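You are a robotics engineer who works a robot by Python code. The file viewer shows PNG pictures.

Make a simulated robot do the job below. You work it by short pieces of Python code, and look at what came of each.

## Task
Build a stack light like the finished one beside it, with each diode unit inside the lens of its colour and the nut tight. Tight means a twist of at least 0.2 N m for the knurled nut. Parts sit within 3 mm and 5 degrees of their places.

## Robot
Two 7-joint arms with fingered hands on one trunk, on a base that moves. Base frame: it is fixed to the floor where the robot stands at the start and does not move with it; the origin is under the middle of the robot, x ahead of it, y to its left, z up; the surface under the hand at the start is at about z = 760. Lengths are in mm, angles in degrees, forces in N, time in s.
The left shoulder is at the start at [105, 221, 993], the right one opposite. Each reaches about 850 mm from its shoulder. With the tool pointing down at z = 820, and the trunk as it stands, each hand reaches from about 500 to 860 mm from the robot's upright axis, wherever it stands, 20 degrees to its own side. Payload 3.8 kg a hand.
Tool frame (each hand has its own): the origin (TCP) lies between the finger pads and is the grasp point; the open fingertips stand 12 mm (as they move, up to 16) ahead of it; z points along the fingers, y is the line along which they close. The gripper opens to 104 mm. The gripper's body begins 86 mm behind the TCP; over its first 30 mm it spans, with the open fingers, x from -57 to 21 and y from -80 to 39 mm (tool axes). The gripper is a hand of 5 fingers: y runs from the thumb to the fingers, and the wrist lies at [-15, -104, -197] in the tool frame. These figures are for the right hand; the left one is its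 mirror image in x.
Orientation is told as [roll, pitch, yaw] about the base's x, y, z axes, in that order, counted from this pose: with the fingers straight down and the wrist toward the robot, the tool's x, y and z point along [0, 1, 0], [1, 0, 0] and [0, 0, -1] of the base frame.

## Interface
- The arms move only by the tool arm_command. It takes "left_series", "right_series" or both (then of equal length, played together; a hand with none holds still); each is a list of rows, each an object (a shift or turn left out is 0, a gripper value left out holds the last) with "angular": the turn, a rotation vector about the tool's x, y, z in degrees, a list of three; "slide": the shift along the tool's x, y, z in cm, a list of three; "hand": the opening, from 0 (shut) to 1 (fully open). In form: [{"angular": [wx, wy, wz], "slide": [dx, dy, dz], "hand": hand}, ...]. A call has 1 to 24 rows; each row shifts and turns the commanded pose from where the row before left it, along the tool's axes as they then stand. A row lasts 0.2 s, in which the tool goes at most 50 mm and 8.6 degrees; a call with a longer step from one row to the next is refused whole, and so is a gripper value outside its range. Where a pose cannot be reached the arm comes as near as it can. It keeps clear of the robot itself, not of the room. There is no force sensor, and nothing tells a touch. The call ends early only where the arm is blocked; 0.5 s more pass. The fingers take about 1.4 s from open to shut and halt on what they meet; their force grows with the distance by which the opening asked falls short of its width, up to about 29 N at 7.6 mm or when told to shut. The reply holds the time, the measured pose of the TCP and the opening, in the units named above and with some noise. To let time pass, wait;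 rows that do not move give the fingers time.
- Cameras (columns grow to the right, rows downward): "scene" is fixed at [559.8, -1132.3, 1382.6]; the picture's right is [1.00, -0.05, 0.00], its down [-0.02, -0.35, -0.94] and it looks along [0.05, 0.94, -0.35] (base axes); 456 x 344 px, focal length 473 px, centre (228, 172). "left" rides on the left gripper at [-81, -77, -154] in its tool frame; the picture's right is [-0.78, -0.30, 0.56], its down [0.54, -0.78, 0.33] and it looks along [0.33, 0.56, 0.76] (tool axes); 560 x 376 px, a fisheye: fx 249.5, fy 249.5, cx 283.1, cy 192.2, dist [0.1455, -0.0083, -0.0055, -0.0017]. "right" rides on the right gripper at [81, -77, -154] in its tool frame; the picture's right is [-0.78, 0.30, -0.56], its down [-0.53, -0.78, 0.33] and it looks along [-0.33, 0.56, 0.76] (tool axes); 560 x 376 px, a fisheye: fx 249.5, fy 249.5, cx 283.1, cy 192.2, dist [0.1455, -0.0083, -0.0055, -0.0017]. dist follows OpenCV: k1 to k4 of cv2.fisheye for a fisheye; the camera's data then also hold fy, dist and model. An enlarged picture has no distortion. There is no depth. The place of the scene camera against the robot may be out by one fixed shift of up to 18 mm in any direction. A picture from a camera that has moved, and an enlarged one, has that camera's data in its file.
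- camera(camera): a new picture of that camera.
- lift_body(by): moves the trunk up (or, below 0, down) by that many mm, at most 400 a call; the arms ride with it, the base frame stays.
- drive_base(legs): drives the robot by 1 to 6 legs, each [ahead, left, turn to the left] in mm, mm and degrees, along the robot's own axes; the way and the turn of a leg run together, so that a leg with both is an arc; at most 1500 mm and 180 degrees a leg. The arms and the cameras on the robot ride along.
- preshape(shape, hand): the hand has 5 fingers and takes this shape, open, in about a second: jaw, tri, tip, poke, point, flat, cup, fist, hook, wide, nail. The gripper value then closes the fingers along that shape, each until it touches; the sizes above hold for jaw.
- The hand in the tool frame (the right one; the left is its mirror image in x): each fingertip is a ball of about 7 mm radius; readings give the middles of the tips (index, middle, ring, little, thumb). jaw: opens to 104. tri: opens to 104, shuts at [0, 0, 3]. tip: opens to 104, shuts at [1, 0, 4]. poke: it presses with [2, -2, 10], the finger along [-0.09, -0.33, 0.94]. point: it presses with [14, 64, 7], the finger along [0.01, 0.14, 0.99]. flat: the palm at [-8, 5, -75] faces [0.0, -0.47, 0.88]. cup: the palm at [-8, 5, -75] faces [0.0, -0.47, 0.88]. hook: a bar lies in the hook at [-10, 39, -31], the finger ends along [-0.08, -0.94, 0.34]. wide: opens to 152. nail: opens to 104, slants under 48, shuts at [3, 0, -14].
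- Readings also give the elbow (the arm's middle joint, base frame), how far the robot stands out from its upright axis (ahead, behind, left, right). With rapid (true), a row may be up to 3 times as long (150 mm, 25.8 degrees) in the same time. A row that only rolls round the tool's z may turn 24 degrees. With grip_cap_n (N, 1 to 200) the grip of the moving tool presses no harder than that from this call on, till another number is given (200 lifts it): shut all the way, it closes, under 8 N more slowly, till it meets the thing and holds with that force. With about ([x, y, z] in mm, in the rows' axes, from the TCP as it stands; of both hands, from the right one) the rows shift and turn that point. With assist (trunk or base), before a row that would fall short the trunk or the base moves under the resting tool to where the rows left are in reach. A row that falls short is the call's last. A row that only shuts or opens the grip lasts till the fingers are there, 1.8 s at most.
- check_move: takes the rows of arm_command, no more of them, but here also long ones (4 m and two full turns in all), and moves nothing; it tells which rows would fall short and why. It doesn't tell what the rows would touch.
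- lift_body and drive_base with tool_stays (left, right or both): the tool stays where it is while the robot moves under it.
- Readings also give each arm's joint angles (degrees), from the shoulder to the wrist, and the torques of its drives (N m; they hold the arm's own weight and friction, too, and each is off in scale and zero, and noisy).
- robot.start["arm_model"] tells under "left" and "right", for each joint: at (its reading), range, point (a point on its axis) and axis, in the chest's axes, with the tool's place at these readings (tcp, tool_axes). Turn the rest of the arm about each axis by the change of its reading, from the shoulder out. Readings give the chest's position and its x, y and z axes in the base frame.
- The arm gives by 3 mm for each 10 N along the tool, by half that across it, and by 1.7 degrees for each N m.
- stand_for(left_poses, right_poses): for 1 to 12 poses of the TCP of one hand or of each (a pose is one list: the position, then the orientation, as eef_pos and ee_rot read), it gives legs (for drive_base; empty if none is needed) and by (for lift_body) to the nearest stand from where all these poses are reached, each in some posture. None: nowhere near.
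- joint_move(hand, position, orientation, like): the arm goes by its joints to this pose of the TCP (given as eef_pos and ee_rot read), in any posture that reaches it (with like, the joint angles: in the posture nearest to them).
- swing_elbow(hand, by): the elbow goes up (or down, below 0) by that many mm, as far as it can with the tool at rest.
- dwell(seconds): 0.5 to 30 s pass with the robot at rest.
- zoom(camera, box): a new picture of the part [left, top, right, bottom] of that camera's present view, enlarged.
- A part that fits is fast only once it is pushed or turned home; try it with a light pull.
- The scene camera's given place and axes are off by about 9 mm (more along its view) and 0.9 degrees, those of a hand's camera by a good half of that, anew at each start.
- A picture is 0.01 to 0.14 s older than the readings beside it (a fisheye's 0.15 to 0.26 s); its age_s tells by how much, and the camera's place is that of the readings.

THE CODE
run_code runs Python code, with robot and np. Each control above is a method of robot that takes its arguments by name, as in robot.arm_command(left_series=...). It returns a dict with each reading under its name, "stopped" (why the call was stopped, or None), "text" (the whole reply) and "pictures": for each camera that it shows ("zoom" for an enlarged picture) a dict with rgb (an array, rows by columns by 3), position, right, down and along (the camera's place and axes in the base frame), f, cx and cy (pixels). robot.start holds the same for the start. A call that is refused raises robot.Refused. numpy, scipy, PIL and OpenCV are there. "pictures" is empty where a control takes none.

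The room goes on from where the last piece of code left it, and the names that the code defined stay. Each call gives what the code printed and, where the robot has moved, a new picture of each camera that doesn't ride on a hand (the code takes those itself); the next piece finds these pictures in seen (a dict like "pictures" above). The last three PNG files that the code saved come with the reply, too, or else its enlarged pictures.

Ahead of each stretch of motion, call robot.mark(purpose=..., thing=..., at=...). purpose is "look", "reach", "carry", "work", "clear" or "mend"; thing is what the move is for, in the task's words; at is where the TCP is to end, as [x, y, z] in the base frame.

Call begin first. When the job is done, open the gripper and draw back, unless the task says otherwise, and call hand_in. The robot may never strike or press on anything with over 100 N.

Request:
begin()

```text
The code runs in /workdir/runs/start0.
time_s: 0.0
left_eef_pos: [423.8, 344.2, 1220.6]
left_ee_rot: [0.0, 0.0, -0.1]
left_opening: 103.7
left_shape: jaw
left_fingertips: [[-6.2, 57.4, 2.7], [10.2, 58.9, 4.2], [28.1, 60.1, 0.3], [43.3, 56.7, -18.3], [-0.1, -58.7, 1.6]]
left_joint angles: [169.6, 61.8, -85.6, 85.8, 99.8, -115.2, 26.6]
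left_joint torques: [7.18, -7.39, 3.84, -1.28, -0.33, 0.78, 0.15]
left_elbow: [184.3, 463.4, 1135.9]
right_eef_pos: [483.1, -24.7, 1191.0]
right_ee_rot: [0.0, 0.0, 0.1]
right_opening: 103.8
right_shape: jaw
right_fingertips: [[6.0, 58.0, 3.5], [-11.4, 59.0, 4.4], [-27.6, 59.4, 0.4], [-42.6, 56.7, -19.7], [-1.1, -59.4, 2.0]]
right_joint angles: [147.0, 18.1, -64.7, 80.0, -94.3, 115.1, -119.0]
right_joint torques: [12.04, 0.73, 5.04, -2.72, -0.69, -0.42, 0.02]
right_elbow: [323.4, -286.4, 1176.5]
trunk travel left (down, up): [-94.0, 363.0]
robot x, y, heading: [0.2, -2.8, 0.1]
stands out: [559.0, 316.0, 529.0, 363.0]
chest position: [67.4, -0.0, 1005.7]
chest axes: [[0.942, 0.0, -0.3357], [0.0, 1.0, -0.0001], [0.3357, 0.0001, 0.942]]
at 0 s; pictures: scene
```

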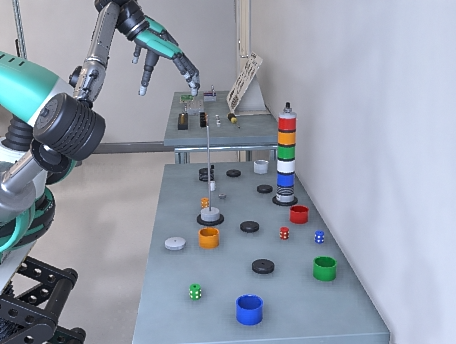

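```python
from PIL import Image
import json
print(robot.start.keys())
print({k:v for k,v in robot.start.items() if k not in ('pictures','text')})
def save(p,name,scale=1):
    im=Image.fromarray(p['rgb'])
    if scale!=1: im=im.resize((int(im.width*scale),int(im.height*scale)),Image.LANCZOS)
    im.save(name)
def info(p): return {k:v for k,v in p.items() if k!='rgb'}
r=robot.zoom(camera='scene',box=[150,90,350,340]); print(r['text']); p=r['pictures']['zoom']; print(p['rgb'].shape,info(p)); save(p,'z0.png')
r=robot.camera(camera='left'); pl=r['pictures']['left']; print(info(pl)); save(pl,'l0.png',2)
r=robot.camera(camera='right'); pr=r['pictures']['right']; print(info(pr)); save(pr,'r0.png',2)
```

```text
dict_keys(['stopped', 'text', 'time_s', 'left_eef_pos', 'left_ee_rot', 'left_opening', 'left_shape', 'left_fingertips', 'left_joint angles', 'left_joint torques', 'left_elbow', 'right_eef_pos', 'right_ee_rot', 'right_opening', 'right_shape', 'right_fingertips', 'right_joint angles', 'right_joint torques', 'right_elbow', 'trunk travel left (down, up)', 'robot x, y, heading', 'stands out', 'chest position', 'chest axes', 'pictures', 'arm_model'])
{'stopped': None, 'time_s': 0.0, 'left_eef_pos': [423.8, 344.2, 1220.6], 'left_ee_rot': [0.0, 0.0, -0.1], 'left_opening': 103.7, 'left_shape': 'jaw', 'left_fingertips': [[-6.2, 57.4, 2.7], [10.2, 58.9, 4.2], [28.1, 60.1, 0.3], [43.3, 56.7, -18.3], [-0.1, -58.7, 1.6]], 'left_joint angles': [169.6, 61.8, -85.6, 85.8, 99.8, -115.2, 26.6], 'left_joint torques': [7.18, -7.39, 3.84, -1.28, -0.33, 0.78, 0.15], 'left_elbow': [184.3, 463.4, 1135.9], 'right_eef_pos': [483.1, -24.7, 1191.0], 'right_ee_rot': [0.0, 0.0, 0.1], 'right_opening': 103.8, 'right_shape': 'jaw', 'right_fingertips': [[6.0, 58.0, 3.5], [-11.4, 59.0, 4.4], [-27.6, 59.4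, 0.4], [-42.6, 56.7, -19.7], [-1.1, -59.4, 2.0]], 'right_joint angles': [147.0, 18.1, -64.7, 80.0, -94.3, 115.1, -119.0], 'right_joint torques': [12.04, 0.73, 5.04, -2.72, -0.69, -0.42, 0.02], 'right_elbow': [323.4, -286.4, 1176.5], 'trunk travel left (down, up)': [-94.0, 363.0], 'robot x, y, heading': [0.2, -2.8, 0.1], 'stands out': [559.0, 316.0, 529.0, 363.0], 'chest position': [67.4, -0.0, 1005.7], 'chest axes': [[0.942, 0.0, -0.3357], [0.0, 1.0, -0.0001], [0.3357, 0.0001, 0.942]], 'arm_model': {'left': {'at': [169.6, 61.78, -85.6, 85.76, 99.78, -115.17, 26.59], 'range': [[-66.0, 170.0], [-23.0, 147.0], [-147.0, 147.0], [2.0, 144.0], [-164.0, 164.0], [-115.0, 115.0], [-172.0, 172.0]], 'point': [[39.6, 152.0, 0.2], [39.6, 221.0, 0.2], [47.1, 298.2, 40.9], [66.9, 464.4, 162.0], [78.6, 448.9, 269.3], [98.5, 358.6, 472.2], [144.4, 358.5, 442.0]], 'axis': [[0.0, -1.0, -0.0001], [-0.9836, 0.0, 0.1803], [-0.0852, -0.8811, -0.4651], [0.9929, -0.0362, -0.1132], [-0.089, 0.405, -0.91], [-0.2463, -0.8942, -0.3739], [-0.8356, 0.0005, 0.5493]], 'slides': [False, False, False, False, False, False, False], 'tcp': [263.2, 343.5, 321.7], 'tool_axes': [[0.0005, 1.0, -0.0001], [0.9416, -0.0004, 0.3368], [0.3368, -0.0003, -0.9416]]}, 'right': {'at': [146.99, 18.1, -64.67, 79.96, -94.32, 115.11, -119.02], 'range': [[-66.0, 170.0], [-23.0, 147.0], [-147.0, 147.0], [2.0, 144.0], [-164.0, 164.0], [-115.0, 115.0], [-172.0, 172.0]], 'point': [[39.6, -152.2, 0.2], [39.6, -221.2, 0.1], [85.0, -248.4, 70.0], [184.6, -286.5, 246.8], [189.0, -216.9, 330.6], [163.8, -40.3, 464.5], [209.7, -40.3, 434.2]], 'axis': [[0.0, -1.0, -0.0001], [0.8388, 0.0001, -0.5444], [0.5175, -0.3107, 0.7973], [-0.8305, -0.4067, 0.3806], [-0.1127, 0.7918, 0.6003], [-0.4814, 0.485, -0.7301], [0.8349, 0.0001, -0.5504]], 'slides':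 [False, False, False, False, False, False, False], 'tcp': [328.4, -25.3, 313.8], 'tool_axes': [[-0.0001, 1.0, 0.0], [0.942, 0.0001, 0.3356], [0.3356, 0.0001, -0.942]]}}}
1.38 times; it has an f, cx and cy of its own
(344, 456, 3) {'position': array([  559.8, -1132.3,  1382.6]), 'right': array([ 0.9985, -0.0542,  0.    ]), 'down': array([-0.0189, -0.3484, -0.9372]), 'along': array([ 0.0508,  0.9358, -0.3489]), 'f': 650.3, 'cx': 197.7, 'cy': 112.8, 'age_s': 0.074}
{'position': array([ 346.8,  263. , 1373.2]), 'right': array([-0.2968, -0.7765, -0.5558]), 'down': array([-0.7759,  0.5354, -0.3336]), 'along': array([ 0.5566,  0.3324, -0.7614]), 'f': 249.5, 'cx': 283.1, 'cy': 192.2, 'fy': 249.5, 'dist': array([ 0.1455, -0.0083, -0.0055, -0.0017]), 'model': 'fisheye', 'age_s': 0.208}
{'position': array([ 406.9,   56.5, 1345.2]), 'right': array([ 0.2972, -0.775 ,  0.5576]), 'down': array([-0.7762, -0.5362, -0.3316]), 'along': array([ 0.5561, -0.3343, -0.761 ]), 'f': 249.5, 'cx': 283.1, 'cy': 192.2, 'fy': 249.5, 'dist': array([ 0.1455, -0.0083, -0.0055, -0.0017]), 'model': 'fisheye', 'age_s': 0.167}
at 0 s; pictures: z0.png, l0.png, r0.png
```

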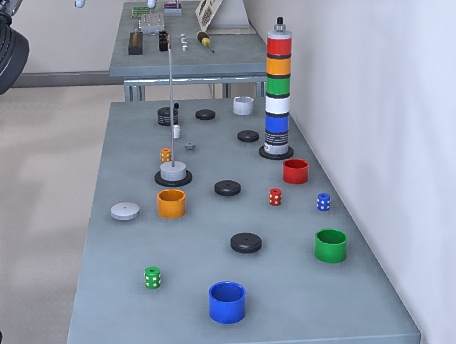

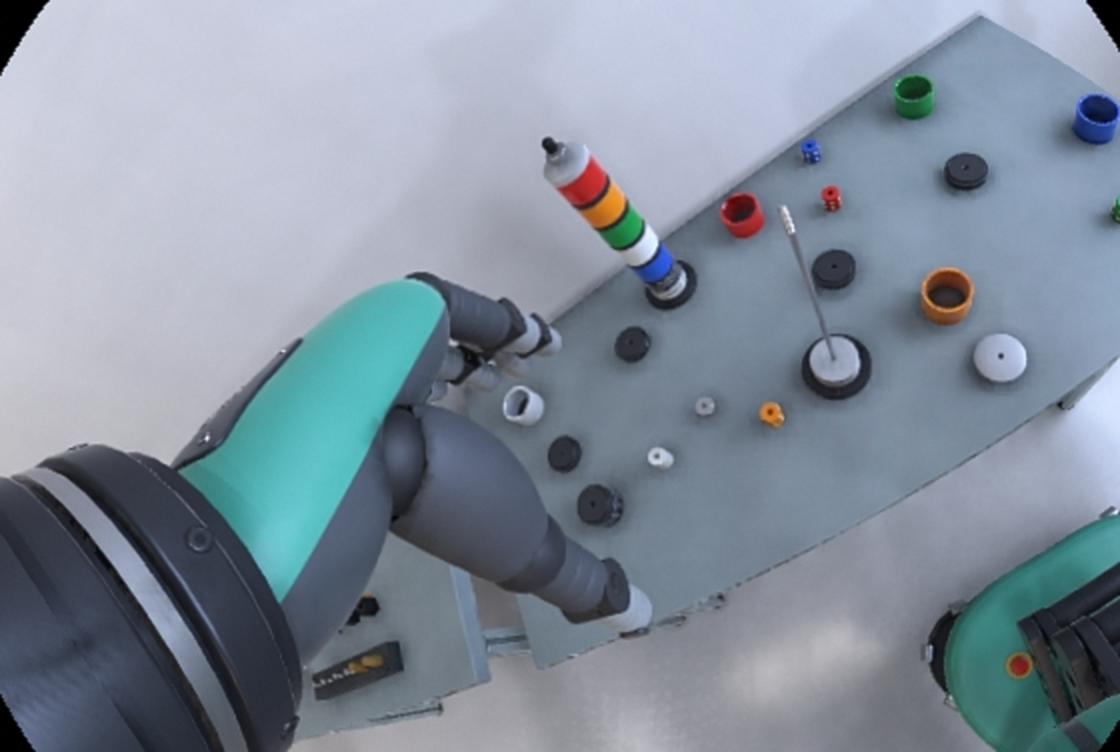

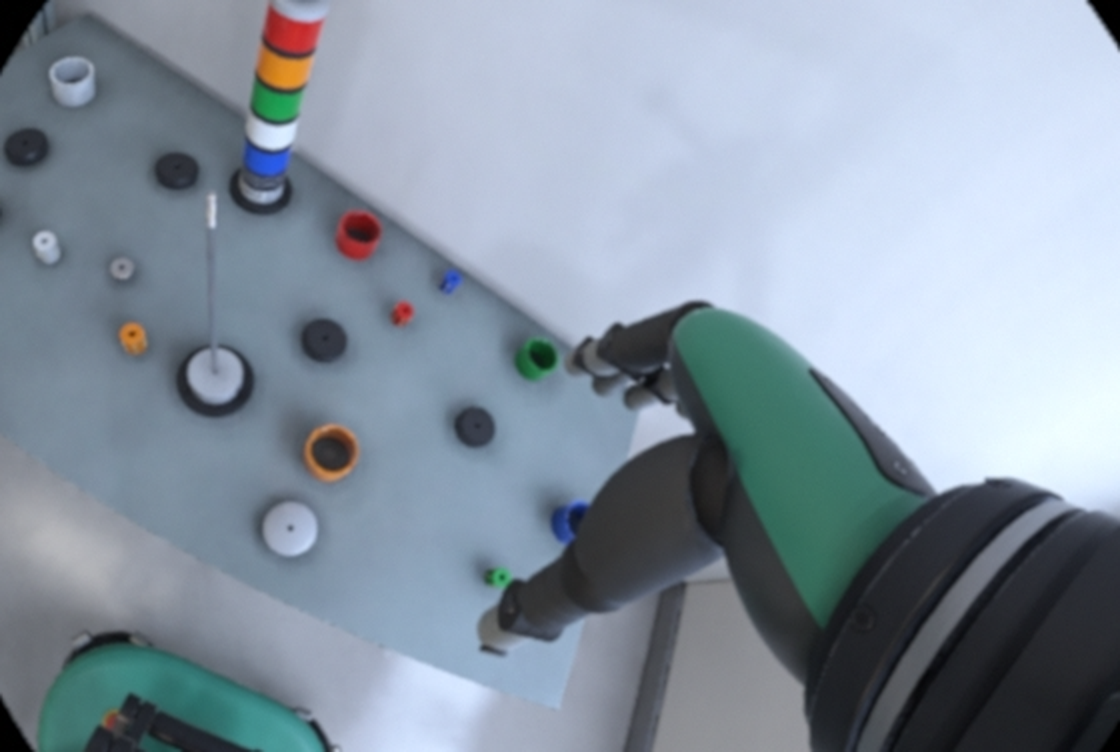

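```python
def zoom(cam,box,name,scale=2):
    r=robot.zoom(camera=cam,box=box); p=r['pictures']['zoom']; save(p,name,scale); print(name,r['text'],p['rgb'].shape,info(p)); return p
za=zoom('scene',[250,95,325,155],'a.png')
zb=zoom('scene',[250,150,325,210],'b.png')
zc=zoom('scene',[175,160,255,230],'c.png')
```

```text
a.png 5.73 times; it has an f, cx and cy of its own (344, 456, 3) {'position': array([  559.8, -1132.3,  1382.6]), 'right': array([ 0.9985, -0.0542,  0.    ]), 'down': array([-0.0189, -0.3484, -0.9372]), 'along': array([ 0.0508,  0.9358, -0.3489]), 'f': 2709.4, 'cx': -113.1, 'cy': 441.5, 'age_s': 0.074}
b.png 5.73 times; it has an f, cx and cy of its own (344, 456, 3) {'position': array([  559.8, -1132.3,  1382.6]), 'right': array([ 0.9985, -0.0542,  0.    ]), 'down': array([-0.0189, -0.3484, -0.9372]), 'along': array([ 0.0508,  0.9358, -0.3489]), 'f': 2709.4, 'cx': -113.1, 'cy': 126.1, 'age_s': 0.074}
c.png 4.91 times; it has an f, cx and cy of its own (344, 456, 3) {'position': array([  559.8, -1132.3,  1382.6]), 'right': array([ 0.9985, -0.0542,  0.    ]), 'down': array([-0.0189, -0.3484, -0.9372]), 'along': array([ 0.0508,  0.9358, -0.3489]), 'f': 2322.3, 'cx': 291.9, 'cy': 59.0, 'age_s': 0.074}
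at 0 s; pictures: a.png, b.png, c.png
```

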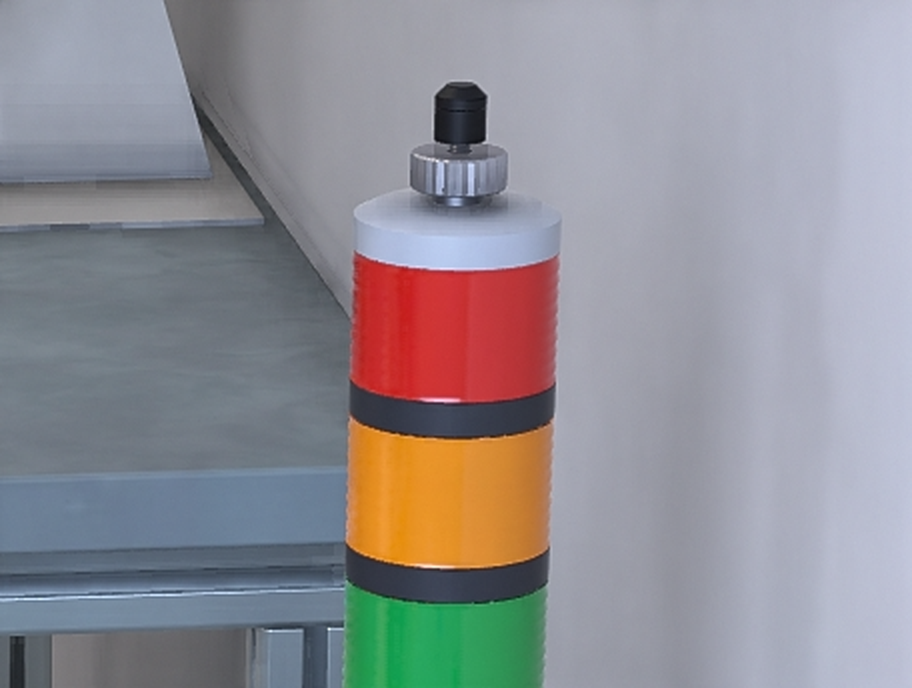

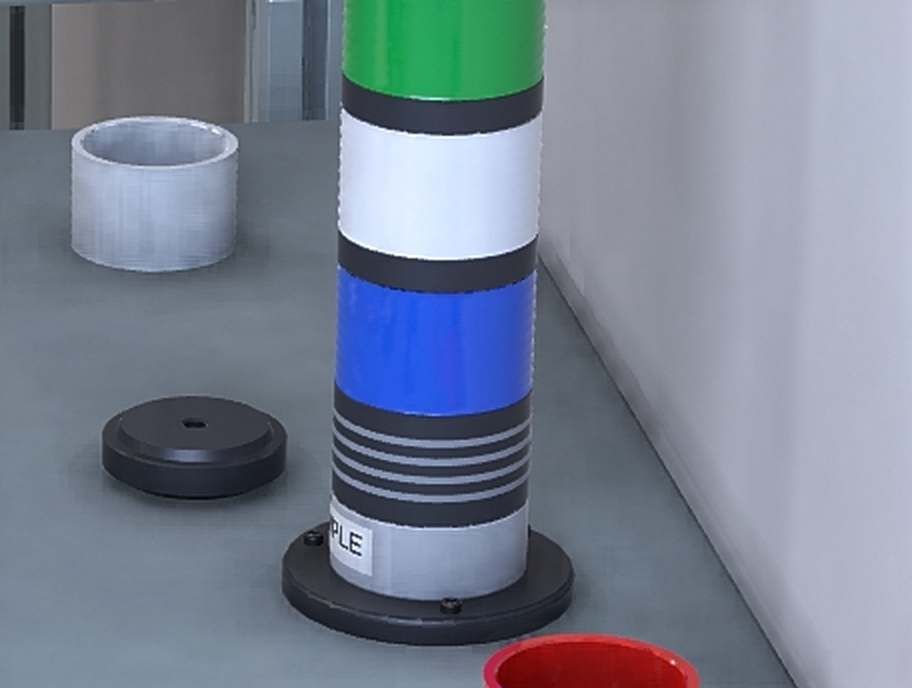

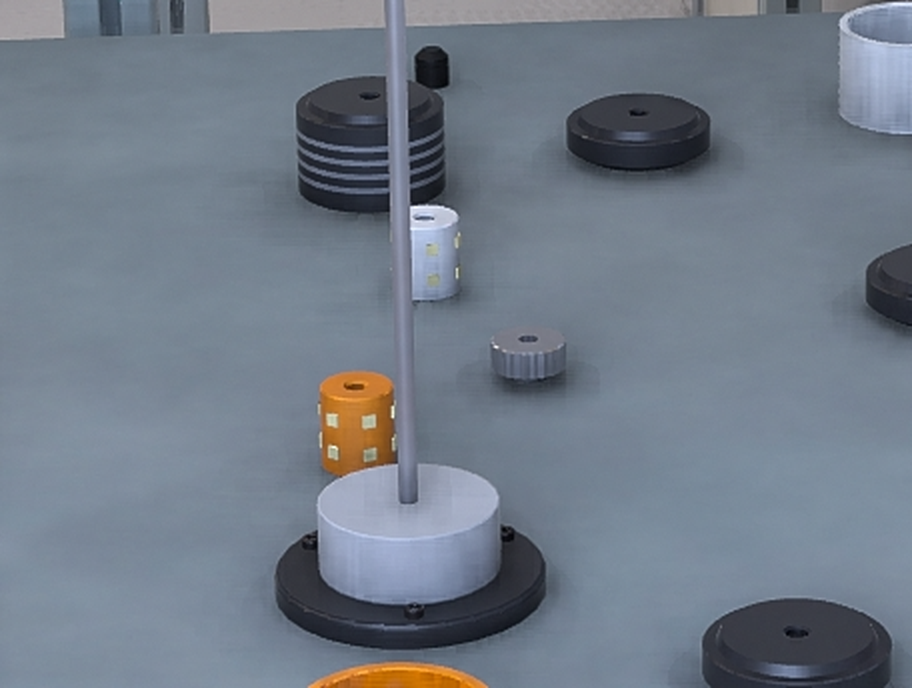

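```python
zd=zoom('scene',[155,215,230,275],'a.png')
ze=zoom('scene',[235,200,345,285],'b.png')
zf=zoom('scene',[180,100,240,160],'c.png')
```

```text
a.png 5.73 times; it has an f, cx and cy of its own (344, 456, 3) {'position': array([  559.8, -1132.3,  1382.6]), 'right': array([ 0.9985, -0.0542,  0.    ]), 'down': array([-0.0189, -0.3484, -0.9372]), 'along': array([ 0.0508,  0.9358, -0.3489]), 'f': 2709.4, 'cx': 431.5, 'cy': -246.5, 'age_s': 0.074}
b.png 4.05 times; it has an f, cx and cy of its own (344, 456, 3) {'position': array([  559.8, -1132.3,  1382.6]), 'right': array([ 0.9985, -0.0542,  0.    ]), 'down': array([-0.0189, -0.3484, -0.9372]), 'along': array([ 0.0508,  0.9358, -0.3489]), 'f': 1912.5, 'cx': -22.9, 'cy': -113.3, 'age_s': 0.074}
c.png 5.73 times; it has an f, cx and cy of its own (344, 456, 3) {'position': array([  559.8, -1132.3,  1382.6]), 'right': array([ 0.9985, -0.0542,  0.    ]), 'down': array([-0.0189, -0.3484, -0.9372]), 'along': array([ 0.0508,  0.9358, -0.3489]), 'f': 2709.4, 'cx': 331.2, 'cy': 412.8, 'age_s': 0.074}
at 0 s; pictures: a.png, b.png, c.png
```

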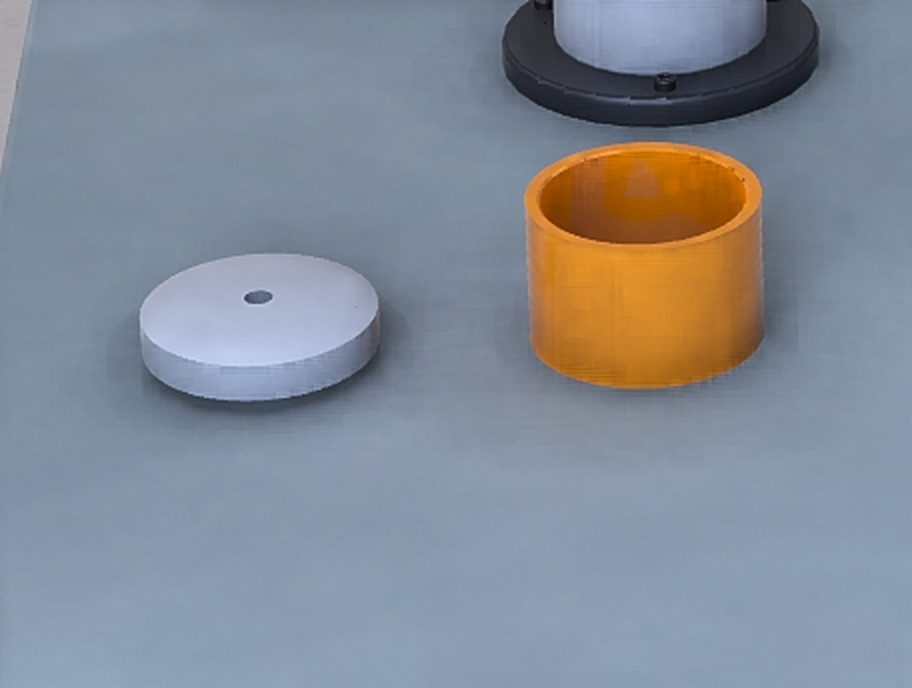

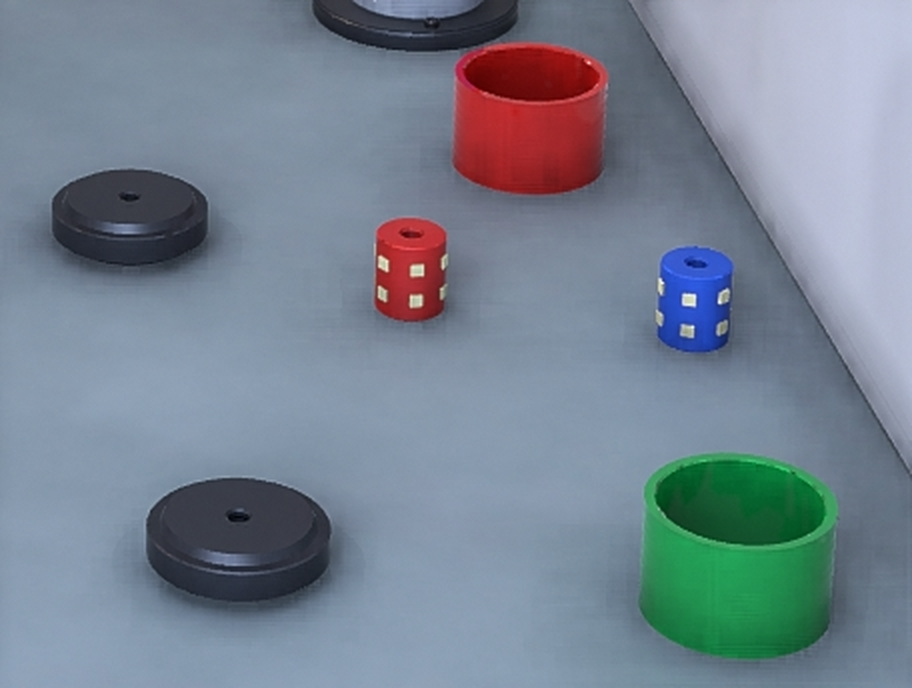

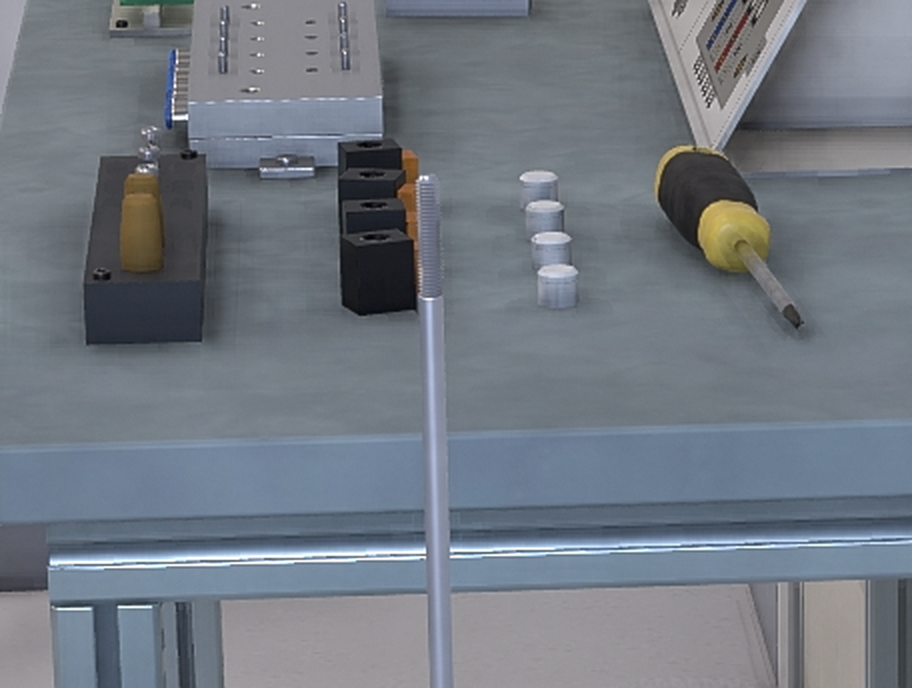

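```python
zg=zoom('scene',[180,255,280,335],'a.png')
zh=zoom('left',[245,190,365,275],'b.png')
zi=zoom('right',[50,80,200,220],'c.png')
```

```text
a.png 4.30 times; it has an f, cx and cy of its own (344, 456, 3) {'position': array([  559.8, -1132.3,  1382.6]), 'right': array([ 0.9985, -0.0542,  0.    ]), 'down': array([-0.0189, -0.3484, -0.9372]), 'along': array([ 0.0508,  0.9358, -0.3489]), 'f': 2032.0, 'cx': 219.4, 'cy': -356.9, 'age_s': 0.074}
b.png 4.49 times; it has an f, cx and cy of its own (560, 560, 3) {'position': array([ 346.8,  263. , 1373.2]), 'right': array([-0.2968, -0.7765, -0.5558]), 'down': array([-0.7759,  0.5354, -0.3336]), 'along': array([ 0.5566,  0.3324, -0.7614]), 'f': 1120.8, 'cx': 175.4, 'cy': 90.4, 'age_s': 0.208}
c.png 2.59 times; it has an f, cx and cy of its own (560, 560, 3) {'position': array([ 406.9,   56.5, 1345.2]), 'right': array([ 0.2972, -0.775 ,  0.5576]), 'down': array([-0.7762, -0.5362, -0.3316]), 'along': array([ 0.5561, -0.3343, -0.761 ]), 'f': 645.9, 'cx': 780.1, 'cy': 423.5, 'age_s': 0.167}
at 0 s; pictures: a.png, b.png, c.png
```

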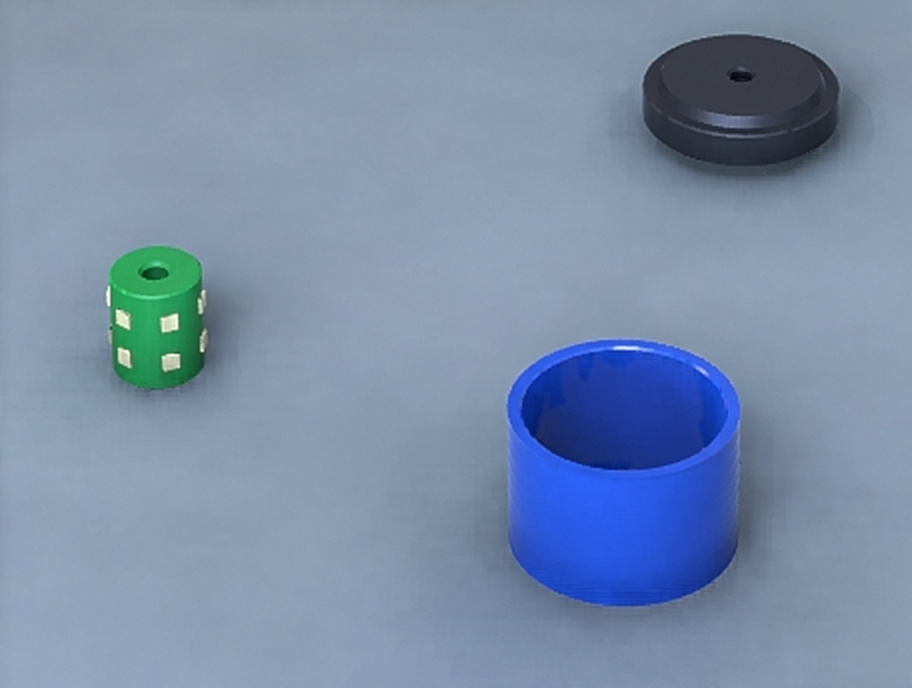

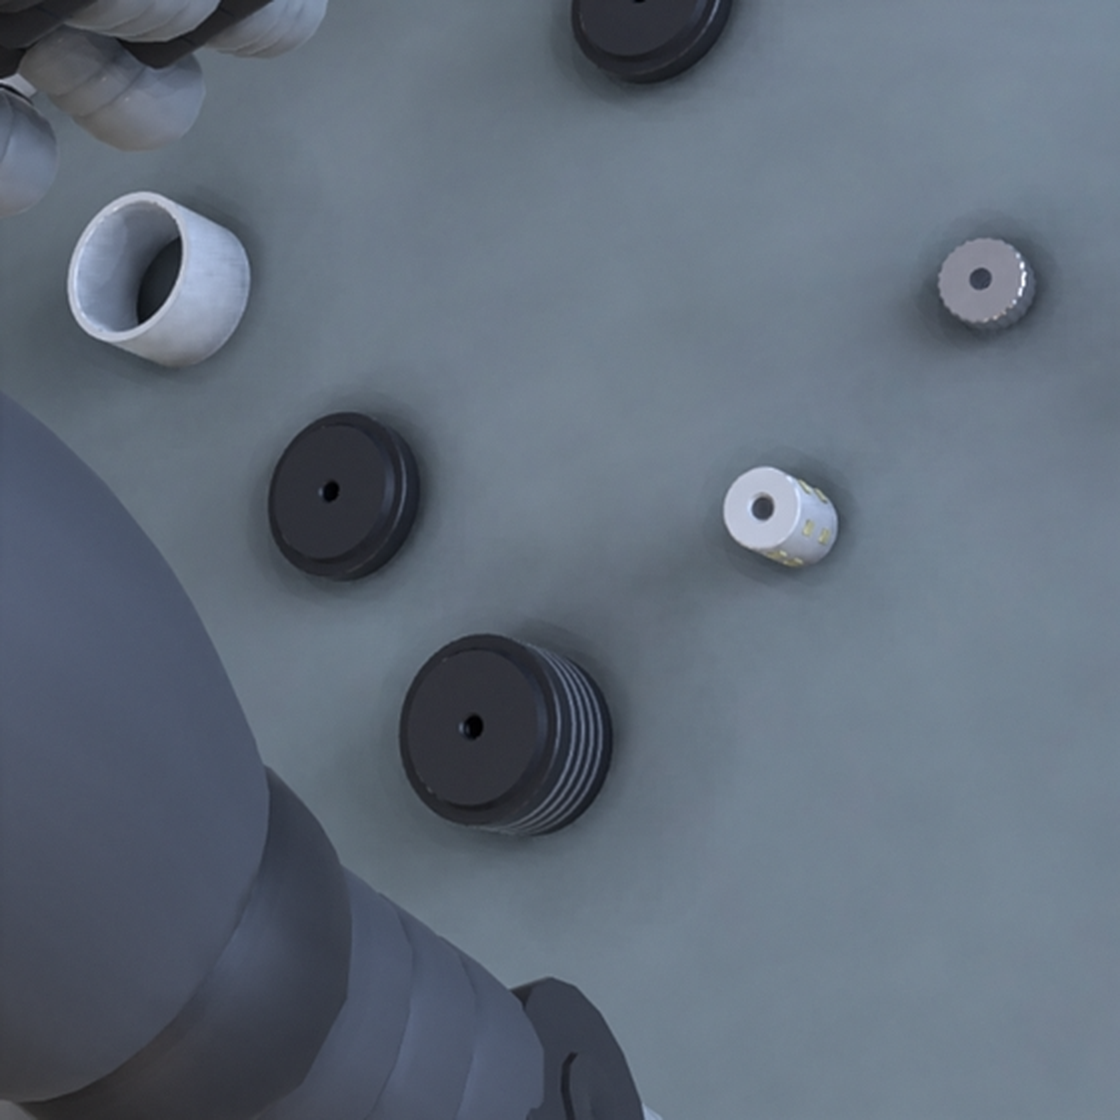

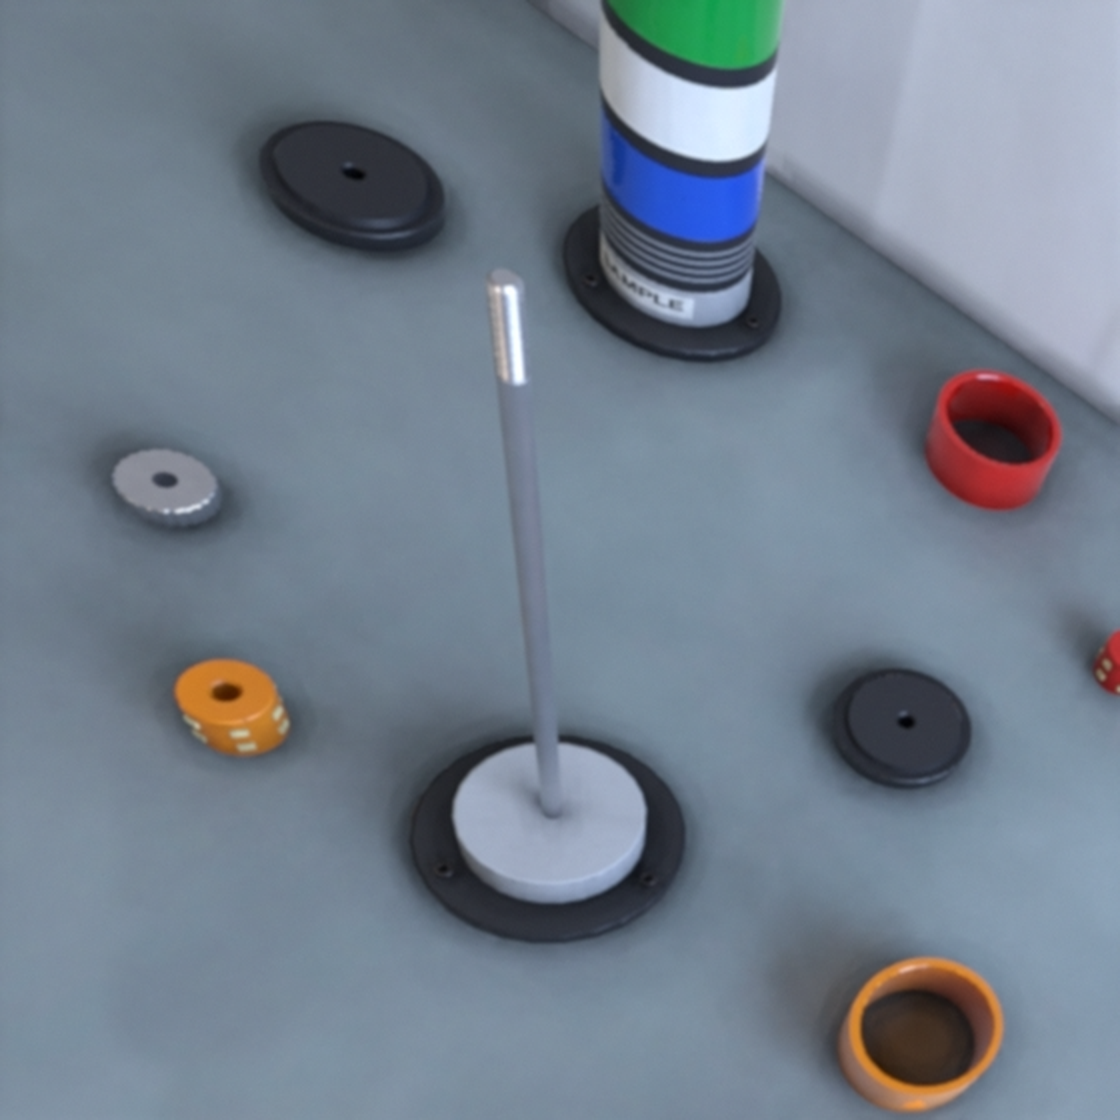

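```python
import time, cv2, pickle
from scipy.spatial.transform import Rotation as Rot
from scipy.optimize import least_squares
from scipy.ndimage import map_coordinates, gaussian_filter
np.set_printoptions(precision=2,suppress=True,linewidth=160)
def camR(p):
    M=np.array([p['right'],p['down'],p['along']],float); U,_,Vt=np.linalg.svd(M); return U@Vt
def proj(p,X,R=None,C=None):
    R=camR(p) if R is None else R; C=np.array(p['position'],float) if C is None else C
    Y=(np.atleast_2d(X)-C)@R.T
    if p.get('model')=='fisheye':
        r=np.hypot(Y[:,0],Y[:,1]); th=np.arctan2(r,Y[:,2]); k=p['dist']
        td=th*(1+k[0]*th**2+k[1]*th**4+k[2]*th**6+k[3]*th**8)
        u=Y[:,:2]*(td/np.maximum(r,1e-9))[:,None]
    else: u=Y[:,:2]/Y[:,2:3]
    return u*p['f']+[p['cx'],p['cy']]
def rayc(p,uv):
    u=(np.array(uv,float)-[p['cx'],p['cy']])/p['f']
    if p.get('model')=='fisheye':
        td=np.linalg.norm(u); th=td; k=p['dist']
        for _ in range(30): th=th-(th*(1+k[0]*th**2+k[1]*th**4+k[2]*th**6+k[3]*th**8)-td)/(1+3*k[0]*th**2+5*k[1]*th**4+7*k[2]*th**6+9*k[3]*th**8)
        d=np.r_[u/td*np.sin(th),np.cos(th)]
    else: d=np.r_[u,1]; d/=np.linalg.norm(d)
    return d
def ray(p,uv): return np.array(p['position'],float),camR(p).T@rayc(p,uv)
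def tri(rs):
    A=np.zeros((3,3));b=np.zeros(3)
    for c,d in rs: M=np.eye(3)-np.outer(d,d);A+=M;b+=M@c
    X=np.linalg.solve(A,b); return X,[np.linalg.norm(np.cross(X-c,d)) for c,d in rs]
def onz(p,uv,z):
    c,d=ray(p,uv); return c+d*(z-c[2])/d[2]
h=lambda u,v:(u/2,v/2)
obs={
'sounder':[(zc,h(370,96)),(zh,h(471,726))],
'discA':[(zc,h(638,112)),(zh,h(329,490)),(pr,h(26,144))],
'discB':[(zb,h(194,424)),(pl,h(631,343)),(zi,h(352,172))],
'discC':[(ze,h(129,196)),(pl,h(834,267)),(zi,h(906,720))],
'discD':[(ze,h(238,515)),(pl,h(966,168)),(pr,h(475,427))],
'd_white':[(zc,h(424,217)),(zh,h(762,507)),(pr,h(45,241))],
'd_orange':[(zc,h(355,386)),(pl,h(769,412)),(zi,h(226,691))],
'd_red':[(ze,h(411,233)),(pl,h(831,192)),(pr,h(404,311))],
'd_blue':[(ze,h(696,263)),(pl,h(810,146)),(pr,h(453,278))],
'd_green':[(zg,h(154,272)),(pr,h(502,577))],
'nut':[(zc,h(528,339)),(zh,h(980,278)),(zi,h(165,480))],
'lid':[(zd,h(258,297)),(pl,h(1001,356)),(pr,h(290,528))],
'l_white':[(zb,h(154,142)),(zh,h(135,268)),(pr,h(72,72))],
'l_red':[(ze,h(532,72)),(pl,h(740,209)),(zi,h(1000,420))],
'l_orange':[(zd,h(644,193)),(pl,h(947,291)),(zi,h(924,1022))],
'l_green':[(ze,h(741,501)),(pl,h(914,88)),(pr,h(540,356))],
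'l_blue':[(zg,h(624,408)),(pl,h(1099,109))],
'rodtip':[(zf,h(428,177)),(pl,h(783,208)),(zi,h(505,279))],
'rodfoot':[(zc,h(408,499)),(pl,h(833,358)),(zi,h(552,808))],
'sampletop':[(za,h(461,86)),(pl,h(547,143))],
}
for k,o in obs.items():
    X,e=tri([ray(p,uv) for p,uv in o]); s=''
    if len(o)==3: X2,e2=tri([ray(p,uv) for p,uv in o[1:]]); s=f'{X2} {np.array(e2)}'
    print(k,X,np.array(e),s)
print(onz(zc,h(432,84),760))
```

```text
sounder [578.14 549.39 771.56] [10.74 10.74] 
discA [680.26 580.51 753.19] [ 9.12 14.27  7.08] [668.74 561.67 785.02] [8.93 8.93]
discB [777.06 407.65 756.17] [ 7.59 13.2   8.68] [755.04 393.85 795.05] [7.96 7.96]
discC [694.   114.95 757.  ] [ 5.35 11.54  8.78] [674.27 118.44 799.14] [6.59 6.59]
discD [ 703.6  -108.53  757.66] [ 3.11 12.89 11.91] [672.34 -82.63 817.27] [7.83 7.83]
d_white [593.11 442.7  764.38] [ 8.55 12.68  7.07] [584.65 429.03 798.2 ] [7.25 7.25]
d_orange [566.1  288.24 765.15] [ 7.7  12.74  8.17] [557.36 281.58 802.99] [7.24 7.24]
d_red [784.92  52.4  771.44] [ 4.62 13.79 11.54] [752.24  61.52 821.56] [8.82 8.82]
d_blue [877.7   22.37 772.2 ] [ 3.94 13.   11.05] [839.15  33.33 819.7 ] [8.6 8.6]
d_green [ 533.03 -211.78  761.99] [1.21 1.21] 
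nut [626.19 357.28 751.72] [ 7.73 12.93  8.36] [613.68 346.56 790.52] [7.53 7.53]
lid [480.07  31.08 752.9 ] [ 4.75 11.02  9.3 ] [473.65  41.39 801.09] [5.22 5.22]
l_white [789.88 615.04 776.39] [ 8.55 13.19  7.27] [771.04 592.95 809.32] [8.02 8.02]
l_red [849.22 164.13 779.93] [ 4.83 12.53 10.05] [818.08 164.33 821.11] [8.12 8.12]
l_orange [573.    36.47 775.61] [ 4.69 10.52  8.58] [560.28  45.66 819.24] [5.17 5.17]
l_green [ 848.71 -146.56  780.08] [ 2.57 13.57 13.34] [ 798.45 -114.26  842.59] [8.76 8.76]
l_blue [ 653.8  -304.57  783.82] [4.33 4.33] 
rodtip [ 577.18  189.49 1070.04] [7.75 9.11 4.8 ] [ 571.4   188.86 1084.37] [4.39 4.39]
rodfoot [581.18 189.35 769.4 ] [ 7.01 12.13  8.47] [570.15 188.23 810.01] [6.46 6.46]
sampletop [ 828.46  308.86 1078.98] [7.62 7.62] 
[593.11 578.95 760.  ]
at 0 s; pictures: none, as the robot has not moved
```

```python
def which(p):
    c=p['position']
    return 0 if c[1]<-1000 else (1 if c[1]>200 else 2)
names=list(obs)
typ=lambda k: 'disc' if k.startswith('disc') else 'd' if k.startswith('d_') else 'l' if k.startswith('l_') else k
types=sorted(set(map(typ,names)))
X0={k:tri([ray(p,uv) for p,uv in o])[0] for k,o in obs.items()}
def unpack(x):
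    cams=x[:18].reshape(3,6); xy=x[18:18+2*len(names)].reshape(-1,2); zz=dict(zip(types,x[18+2*len(names):]))
    return cams,{k:np.r_[xy[i],zz[typ(k)]] for i,k in enumerate(names)}
def res(x):
    cams,P=unpack(x); r=[]
    for k,o in obs.items():
        for p,uv in o:
            c=cams[which(p)]; R=camR(p)@Rot.from_rotvec(np.radians(c[3:])).as_matrix().T
            s=0.7 if p.get('model')!='fisheye' else 0.5
            r+=list((proj(p,P[k],R,p['position']+c[:3])[0]-uv)/s)
    r+=list(cams[0,:3]/12)+list(cams[0,3:]/0.6)
    for i in (1,2): r+=list(cams[i,:3]/3.5)+list(cams[i,3:]/0.4)
    r+=list((P['rodtip']-P['rodfoot'])[:2]/0.3)
    return np.array(r)
x0=np.r_[np.zeros(18),np.array([X0[k][:2] for k in names]).ravel(),[np.mean([X0[k][2] for k in names if typ(k)==t]) for t in types]]
s=least_squares(res,x0,loss='soft_l1',f_scale=2); cams,P=unpack(s.x); print(cams, np.sqrt(np.mean(s.fun**2)))
for k in P: print(k,P[k])
print(s.fun)
```

```text
[[  0.23   5.88 -14.52   0.86   0.68  -0.52]
 [ -0.39   3.1   -1.71   0.44   0.69   0.23]
 [  0.37  -3.77   2.95   0.21  -0.56  -0.01]] 0.6589923228182482
sounder [576.79 556.96 779.41]
discA [682.26 587.18 758.51]
discB [779.14 414.07 758.51]
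discC [694.82 120.12 758.51]
discD [ 704.11 -103.52  758.51]
d_white [594.06 447.41 770.84]
d_orange [566.38 292.32 770.84]
d_red [786.02  57.61 770.84]
d_blue [878.61  27.04 770.84]
d_green [ 535.91 -210.3   770.84]
nut [627.12 362.26 756.53]
lid [480.91  36.75 758.02]
l_white [793.07 622.85 779.11]
l_red [851.51 169.78 779.11]
l_orange [573.73  41.54 779.11]
l_green [ 849.35 -142.66  779.11]
l_blue [ 650.46 -291.2   779.11]
rodtip [ 581.5   193.82 1069.75]
rodfoot [581.5  193.94 773.62]
sampletop [ 834.53  317.57 1075.87]
[-0.04  0.02 -0.02 -0.03  0.56  0.04  0.79  0.35 -0.95 -1.86  0.11 -1.2  -0.55 -0.05  0.09  0.82  0.67  0.69 -0.27 -0.4  -0.95  0.69 -0.34 -0.03  0.15  0.4
  1.28 -1.46  0.23 -0.37  0.49 -0.04 -0.84 -0.72  0.02 -0.36  1.27  0.5   0.08 -0.38  0.01  0.32 -0.01  1.34  0.62 -0.5   0.19 -0.18  0.11  0.29 -0.14  0.52
  0.14  0.17 -0.55  0.27  0.22 -0.11  0.6   0.66  0.27 -0.84 -0.32  0.05 -0.28 -0.1   0.41 -0.68 -1.14  0.85 -1.12 -1.5  -0.29  0.24  0.28  0.47 -0.77  0.03
 -0.4   0.52 -0.39 -0.03 -0.47 -0.99  0.08 -0.18 -0.22 -0.18 -0.15  0.28  1.75 -0.47  0.04  0.07 -0.06  0.31 -0.07 -0.07 -1.53  0.08 -0.07  0.23  0.6  -0.38
  0.67  0.35  0.21  0.91 -0.18  0.31 -0.76 -0.77  0.02  0.49 -1.21  1.43  1.14 -0.86 -0.11  0.88 -0.49  1.1   1.72  0.58  0.11 -1.08  0.84  0.54 -1.39 -0.03
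 -0.02 -0.38]
at 0 s; pictures: none, as the robot has not moved
```

```python
for i in range(4):
    r=robot.camera(camera='right'); p=r['pictures']['right']; print(p['position'],repr(p['along'].tolist()),[k for k in r if k not in('text','pictures')], r.get('right_eef_pos'),r.get('right_ee_rot'))
print(r['text'])
r=robot.check_move(right_series=[{"angular":[0,0,0],"slide":[0,10,30]}]); print(r['text'])
print([m for m in dir(robot) if not m.startswith('_')])
```

```text
[ 406.9   56.5 1345.2] [0.5561, -0.3343, -0.761] ['stopped', 'taken'] None None
[ 406.9   56.5 1345.2] [0.5561, -0.3343, -0.761] ['stopped', 'taken'] None None
[ 406.9   56.5 1345.2] [0.5561, -0.3343, -0.761] ['stopped', 'taken'] None None
[ 406.9   56.5 1345.2] [0.5561, -0.3343, -0.761] ['stopped', 'taken'] None None
taken
every row is in reach
right fingertips at the last pose, as now bent (base frame): [[640.0, -19.0, 889.0], [641.0, -36.0, 888.0], [641.0, -53.0, 892.0], [639.0, -68.0, 911.0], [523.0, -25.0, 890.0]]
['Refused', 'start']
at 0 s; pictures: scene
```

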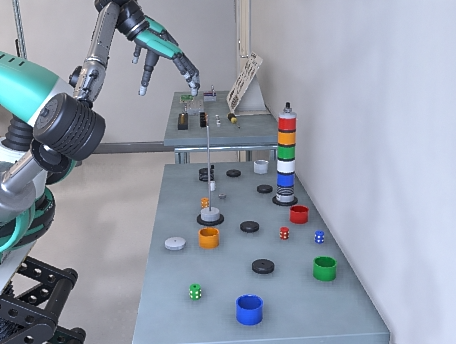

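```python
AM=robot.start['arm_model']
R0=np.array([[0,1,0],[1,0,0],[0,0,-1.]]).T
def rv(v): return Rot.from_rotvec(np.radians(v)).as_matrix()
def R_from_rpy(rpy): return Rot.from_euler('xyz',rpy,degrees=True).as_matrix()@R0
def rpy_from_R(R): return Rot.from_matrix(R@R0.T).as_euler('xyz',degrees=True)
def Rtool(side,yaw,tilt,pitch=0):
    s=1 if side=='right' else -1
    return rv([0,0,yaw])@rv([s*tilt,0,0])@rv([0,-pitch,0])@R0
def rod(a,t):
    K=np.array([[0,-a[2],a[1]],[a[2],0,-a[0]],[-a[1],a[0],0]]); return np.eye(3)+np.sin(t)*K+(1-np.cos(t))*K@K
AMn={s:dict(at=np.array(m['at']),rng=np.array(m['range']),pt=np.array(m['point']),ax=np.array([np.array(a)/np.linalg.norm(a) for a in m['axis']]),tcp=np.array(m['tcp']),R=Rot.from_matrix(np.array(m['tool_axes']).T).as_matrix()) for s,m in AM.items()}
def fk(side,q,chest):
    m=AMn[side]; R=chest[1].copy(); t=chest[0].copy(); pts=[];axs=[]
    for i in range(7):
        pts.append(R@m['pt'][i]+t); axs.append(R@m['ax'][i])
        Ri=rod(m['ax'][i],np.radians(q[i]-m['at'][i])); t=t+R@(m['pt'][i]-Ri@m['pt'][i]); R=R@Ri
    return R@m['tcp']+t,R@m['R'],np.array(pts),np.array(axs)
def chest_of(r): return np.array(r['chest position']),Rot.from_matrix(np.array(r['chest axes']).T).as_matrix()
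CH0=chest_of(robot.start)
def ik(side,p,R,chest,q0,iters=80,null=0.05):
    m=AMn[side]; q=np.array(q0,float); lo,hi=m['rng'].T; mid=(lo+hi)/2; half=(hi-lo)/2
    for it in range(iters):
        t,Rc,pts,axs=fk(side,q,chest)
        e=np.r_[(p-t)/200,Rot.from_matrix(R@Rc.T).as_rotvec()]
        J=np.vstack([np.cross(axs,t-pts).T/200,axs.T])
        n=np.linalg.norm(e)
        if n<1e-4 and it>25: break
        if n>0.4: e=e*0.4/n
        g=-((q-mid)/half)**5*null*(it<iters-15)
        w=np.ones(7)
        for _ in range(2):
            Jw=J*w; Ji=Jw.T@np.linalg.inv(Jw@Jw.T+1e-3*np.eye(6))
            dq=Ji@e+(np.eye(7)-Ji@Jw)@(g*w)
            bad=((q>=hi-1e-6)&(dq>0))|((q<=lo+1e-6)&(dq<0))
            if not bad.any(): break
            w[bad]=0
        q=np.clip(q+np.degrees(dq),lo,hi)
    t,Rc,pts,axs=fk(side,q,chest)
    return q,np.linalg.norm(p-t),np.degrees(np.linalg.norm(Rot.from_matrix(R@Rc.T).as_rotvec())),pts
for s in ('left','right'):
    t,R,pts,axs=fk(s,AMn[s]['at'],CH0); print(t,rpy_from_R(R),pts, R.T@axs[6], R.T@(pts[6]-t))
print(Rtool('right',0,30))
for side in ('left','right'):
  for tilt in (28,):
    for yaw in (30,0,-20,-40,-60):
        y=yaw if side=='right' else -yaw
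        q=AMn[side]['at']
        for z in (1110,950,800):
            q,e,a,pts=ik(side,np.array([580,192,z]),Rtool(side,y,tilt),CH0,q); print(side,tilt,y,z,q.round(0),round(e,1),round(a,1),pts[3].round(0))
```

```text
[ 423.31  343.53 1220.35] [-0.02 -0.07 -0.02] [[ 104.77  152.    992.58]
 [ 104.77  221.    992.57]
 [ 125.49  298.2  1028.39]
 [ 184.79  464.41 1135.8 ]
 [ 231.83  448.92 1232.94]
 [ 318.69  358.64 1417.4 ]
 [ 351.79  358.54 1373.54]] [ 0.  -0.6 -0.8] [  14.93  -71.35 -153.29]
[ 482.08  -25.28 1191.05] [-0.    0.01  0.01] [[ 104.77 -152.2   992.61]
 [ 104.74 -221.2   992.52]
 [ 170.97 -248.39 1043.13]
 [ 324.14 -286.48 1176.24]
 [ 356.42 -216.87 1253.69]
 [ 377.62  -40.26 1388.26]
 [ 410.69  -40.26 1344.31]] [-0.   0.6  0.8] [ -14.98  -71.41 -153.25]
[[ 0.    1.    0.  ]
 [ 0.87  0.    0.5 ]
 [ 0.5   0.   -0.87]]
left 28 -30 1110 [134.  50. -76.  73. 121. -87.  13.] 0.0 0.0 [ 292.  428. 1084.]
left 28 -30 950 [114.  63. -75.  93. 116. -69.  10.] 0.0 0.0 [ 261.  469. 1011.]
left 28 -30 800 [ 96.  66. -77.  98. 112. -54.   1.] 0.0 0.0 [245. 477. 965.]
left 28 0 1110 [139.  58. -79.  92. 103. -80.  50.] 0.0 0.0 [ 258.  454. 1085.]
left 28 0 950 [120.  71. -81. 112.  92. -62.  53.] 0.0 0.0 [ 225.  488. 1020.]
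left 28 0 800 [103.  74. -87. 116.  77. -43.  56.] 0.0 0.0 [212. 494. 982.]
left 28 20 1110 [142.  58. -81. 100.  90. -84.  74.] 0.0 0.0 [ 254.  452. 1095.]
left 28 20 950 [124.  70. -84. 120.  75. -69.  83.] 0.0 0.0 [ 227.  485. 1027.]
left 28 20 800 [105.  73. -90. 124.  53. -54.  92.] 0.0 0.0 [217. 492. 984.]
left 28 40 1110 [146.  53. -85. 103.  81. -94.  97.] 0.0 0.0 [ 263.  437. 1114.]
left 28 40 950 [128.  64. -87. 123.  66. -84. 108.] 0.0 0.0 [ 251.  471. 1043.]
left 28 40 800 [108.  67. -93. 128.  43. -73. 119.] 0.0 0.0 [247. 478. 987.]
left 28 60 1110 [ 150.   45.  -90.  101.   78. -105.  116.] 0.0 0.0 [ 276.  408. 1140.]
left 28 60 950 [134.  55. -94. 121.  65. -98. 130.] 0.0 0.0 [ 282.  442. 1070.]
left 28 60 800 [113.  56. -98. 125.  44. -91. 140.] 0.0 0.0 [291. 448. 999.]
right 28 30 1110 [ 130.   -4.  -63.   50.  -87.   77. -141.] 0.0 0.0 [ 372. -174. 1104.]
right 28 30 950 [ 114.    8.  -74.   75.  -95.   62. -132.] 0.0 0.0 [ 397. -231. 1022.]
right 28 30 800 [ 103.   11.  -85.   80. -104.   47. -129.] 0.0 0.0 [ 395. -246.  960.]
right 28 0 1110 [ 135.   -2.  -72.   63. -101.   80. -102.] 0.0 0.0 [ 363. -185. 1127.]
right 28 0 950 [ 123.    7.  -85.   85. -111.   68.  -86.] 0.0 0.0 [ 389. -227. 1065.]
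right 28 0 800 [ 113.    8.  -97.   90. -127.   57.  -75.] 0.0 0.0 [ 398. -232. 1004.]
right 28 -20 1110 [ 141.   -7.  -78.   61. -105.   88.  -82.] 0.0 0.0 [ 346. -157. 1148.]
right 28 -20 950 [ 130.    0.  -90.   83. -113.   78.  -64.] 0.0 0.0 [ 379. -193. 1094.]
right 28 -20 800 [ 119.   -1. -103.   88. -126.   70.  -51.] 0.0 0.0 [ 393. -190. 1035.]
right 28 -40 1110 [ 146.  -17.  -83.   49. -105.   97.  -68.] 0.0 0.0 [ 319. -107. 1157.]
right 28 -40 950 [ 135.  -10.  -95.   74. -109.   89.  -47.] 0.0 0.0 [ 362. -144. 1111.]
right 28 -40 800 [ 123.  -11. -107.   79. -119.   82.  -35.] 0.0 0.0 [ 380. -137. 1047.]
right 28 -60 1110 [ 158.  -23. -101.   32.  -84.   99.  -51.] 70.0 14.7 [ 279.  -80. 1182.]
right 28 -60 950 [ 140.  -23. -102.   57.  -97.   97.  -37.] 0.0 0.0 [ 331.  -82. 1118.]
right 28 -60 800 [ 122.  -23. -108.   63. -112.   93.  -25.] 0.0 0.0 [ 360.  -83. 1037.]
at 0 s; pictures: none, as the robot has not moved
```

```python
Pz={k:v.copy() for k,v in P.items()}
Pz['cap']=np.array([612,668,765.])
def scan(side,p,chest,tilt=28,yaws=range(-60,61,20)):
    out=[]
    for yaw in yaws:
        y=yaw if side=='right' else -yaw
        q0=[110,60,-80,100,100,-60,50] if side=='left' else [113,30,-90,90,-110,57,-75]
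        q,e,a,pts=ik(side,p,Rtool(side,y,tilt),chest,q0)
        m=min((q-AMn[side]['rng'][:,0]).min(),(AMn[side]['rng'][:,1]-q).min())
        out.append(f'{y:4d}:'+(f'm{m:3.0f} e{q[3]:3.0f}' if e<1 and a<.5 else f'  x{e:4.0f}  '))
    return ' '.join(out)
for k in ['sounder','discA','discB','d_white','d_orange','nut','l_white','cap']:
    print('L',k.ljust(9),scan('left',np.r_[Pz[k][:2],775],CH0))
for k in ['discC','discD','d_red','d_blue','d_green','lid','l_red','l_orange','l_green','l_blue']:
    print('R',k.ljust(9),scan('right',np.r_[Pz[k][:2],775],CH0))
# table edges
for uv in [(166,164),(133,343),(389,335),(277,160)]: print(uv,onz(robot.start['pictures']['scene'],uv,745))
```

```text
L sounder     60:m 44 e100   40:m 52 e 90   20:m 45 e 76    0:m 33 e 55  -20:  x   4    -40:  x 102    -60:  x 419  
L discA       60:m 62 e 68   40:m 54 e 56   20:m 21 e 23    0:  x 132    -20:  x 660    -40:  x 168    -60:  x 415  
L discB       60:m 60 e 65   40:m 57 e 59   20:m 40 e 42    0:  x  33    -20:  x 233    -40:  x 118    -60:  x 394  
L d_white     60:m 32 e112   40:m 38 e106   20:m 48 e 96    0:m 43 e 81  -20:m 36 e 62  -40:m 23 e 35  -60:  x  28  
L d_orange    60:m 15 e129   40:m 17 e127   20:m 23 e121    0:m 33 e111  -20:m 46 e 98  -40:m 40 e 83  -60:m 29 e 68
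L nut         60:m 32 e112   40:m 35 e109   20:m 43 e101    0:m 56 e 88  -20:m 43 e 71  -40:m 33 e 49  -60:  x  10  
L l_white     60:  x 350     40:  x 574     20:  x 144      0:  x 241    -20:  x 616    -40:  x 580    -60:  x 294  
L cap         60:m 61 e 67   40:m 48 e 50   20:  x  17      0:  x 447    -20:  x 135    -40:  x 535    -60:  x 515  
R discC      -60:m  8 e 50  -40:m 20 e 66  -20:m 29 e 72    0:m 34 e 70   20:m 29 e 59   40:  x  72     60:  x 263  
R discD      -60:m 33 e 89  -40:m 30 e 94  -20:m 38 e 93    0:m 48 e 85   20:m  5 e 71   40:  x 188     60:  x 537  
R d_red      -60:  x   2    -40:m 19 e 44  -20:m 27 e 48    0:m 27 e 39   20:  x  10     40:  x 240     60:  x 342  
R d_blue     -60:  x 226    -40:  x 239    -20:  x  82      0:  x 186     20:  x  64     40:  x 241     60:  x 433  
R d_green    -60:m  9 e135  -40:m  8 e136  -20:m 12 e132    0:m 20 e124   20:m  6 e113   40:  x 332     60:m 12 e 87
R lid        -60:m 12 e116  -40:m 18 e126  -20:m 13 e131    0:m 14 e130   20:m 19 e125   40:m 29 e115   60:  x   7  
R l_red      -60:  x 257    -40:  x 142    -20:  x 184      0:  x 202     20:  x 100     40:  x 216     60:  x 382  
R l_orange   -60:m 19 e100  -40:m 31 e109  -20:m 27 e113    0:m 33 e111   20:m 40 e104   40:m 12 e 92   60:  x 131  
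R l_green    -60:m 28 e 30  -40:m 38 e 41  -20:m 30 e 32    0:  x  11     20:  x 205     40:  x 345     60:  x 550  
R l_blue     -60:m 26 e110  -40:m 32 e109  -20:m 42 e102    0:m 16 e 91   20:  x 129     40:  x 625     60:  x 266  
(166, 164) [406.87 684.19 745.  ]
(133, 343) [ 414.52 -371.78  745.  ]
(389, 335) [ 924.5  -376.08  745.  ]
(277, 160) [863.41 709.33 745.  ]
at 0 s; pictures: none, as the robot has not moved
```

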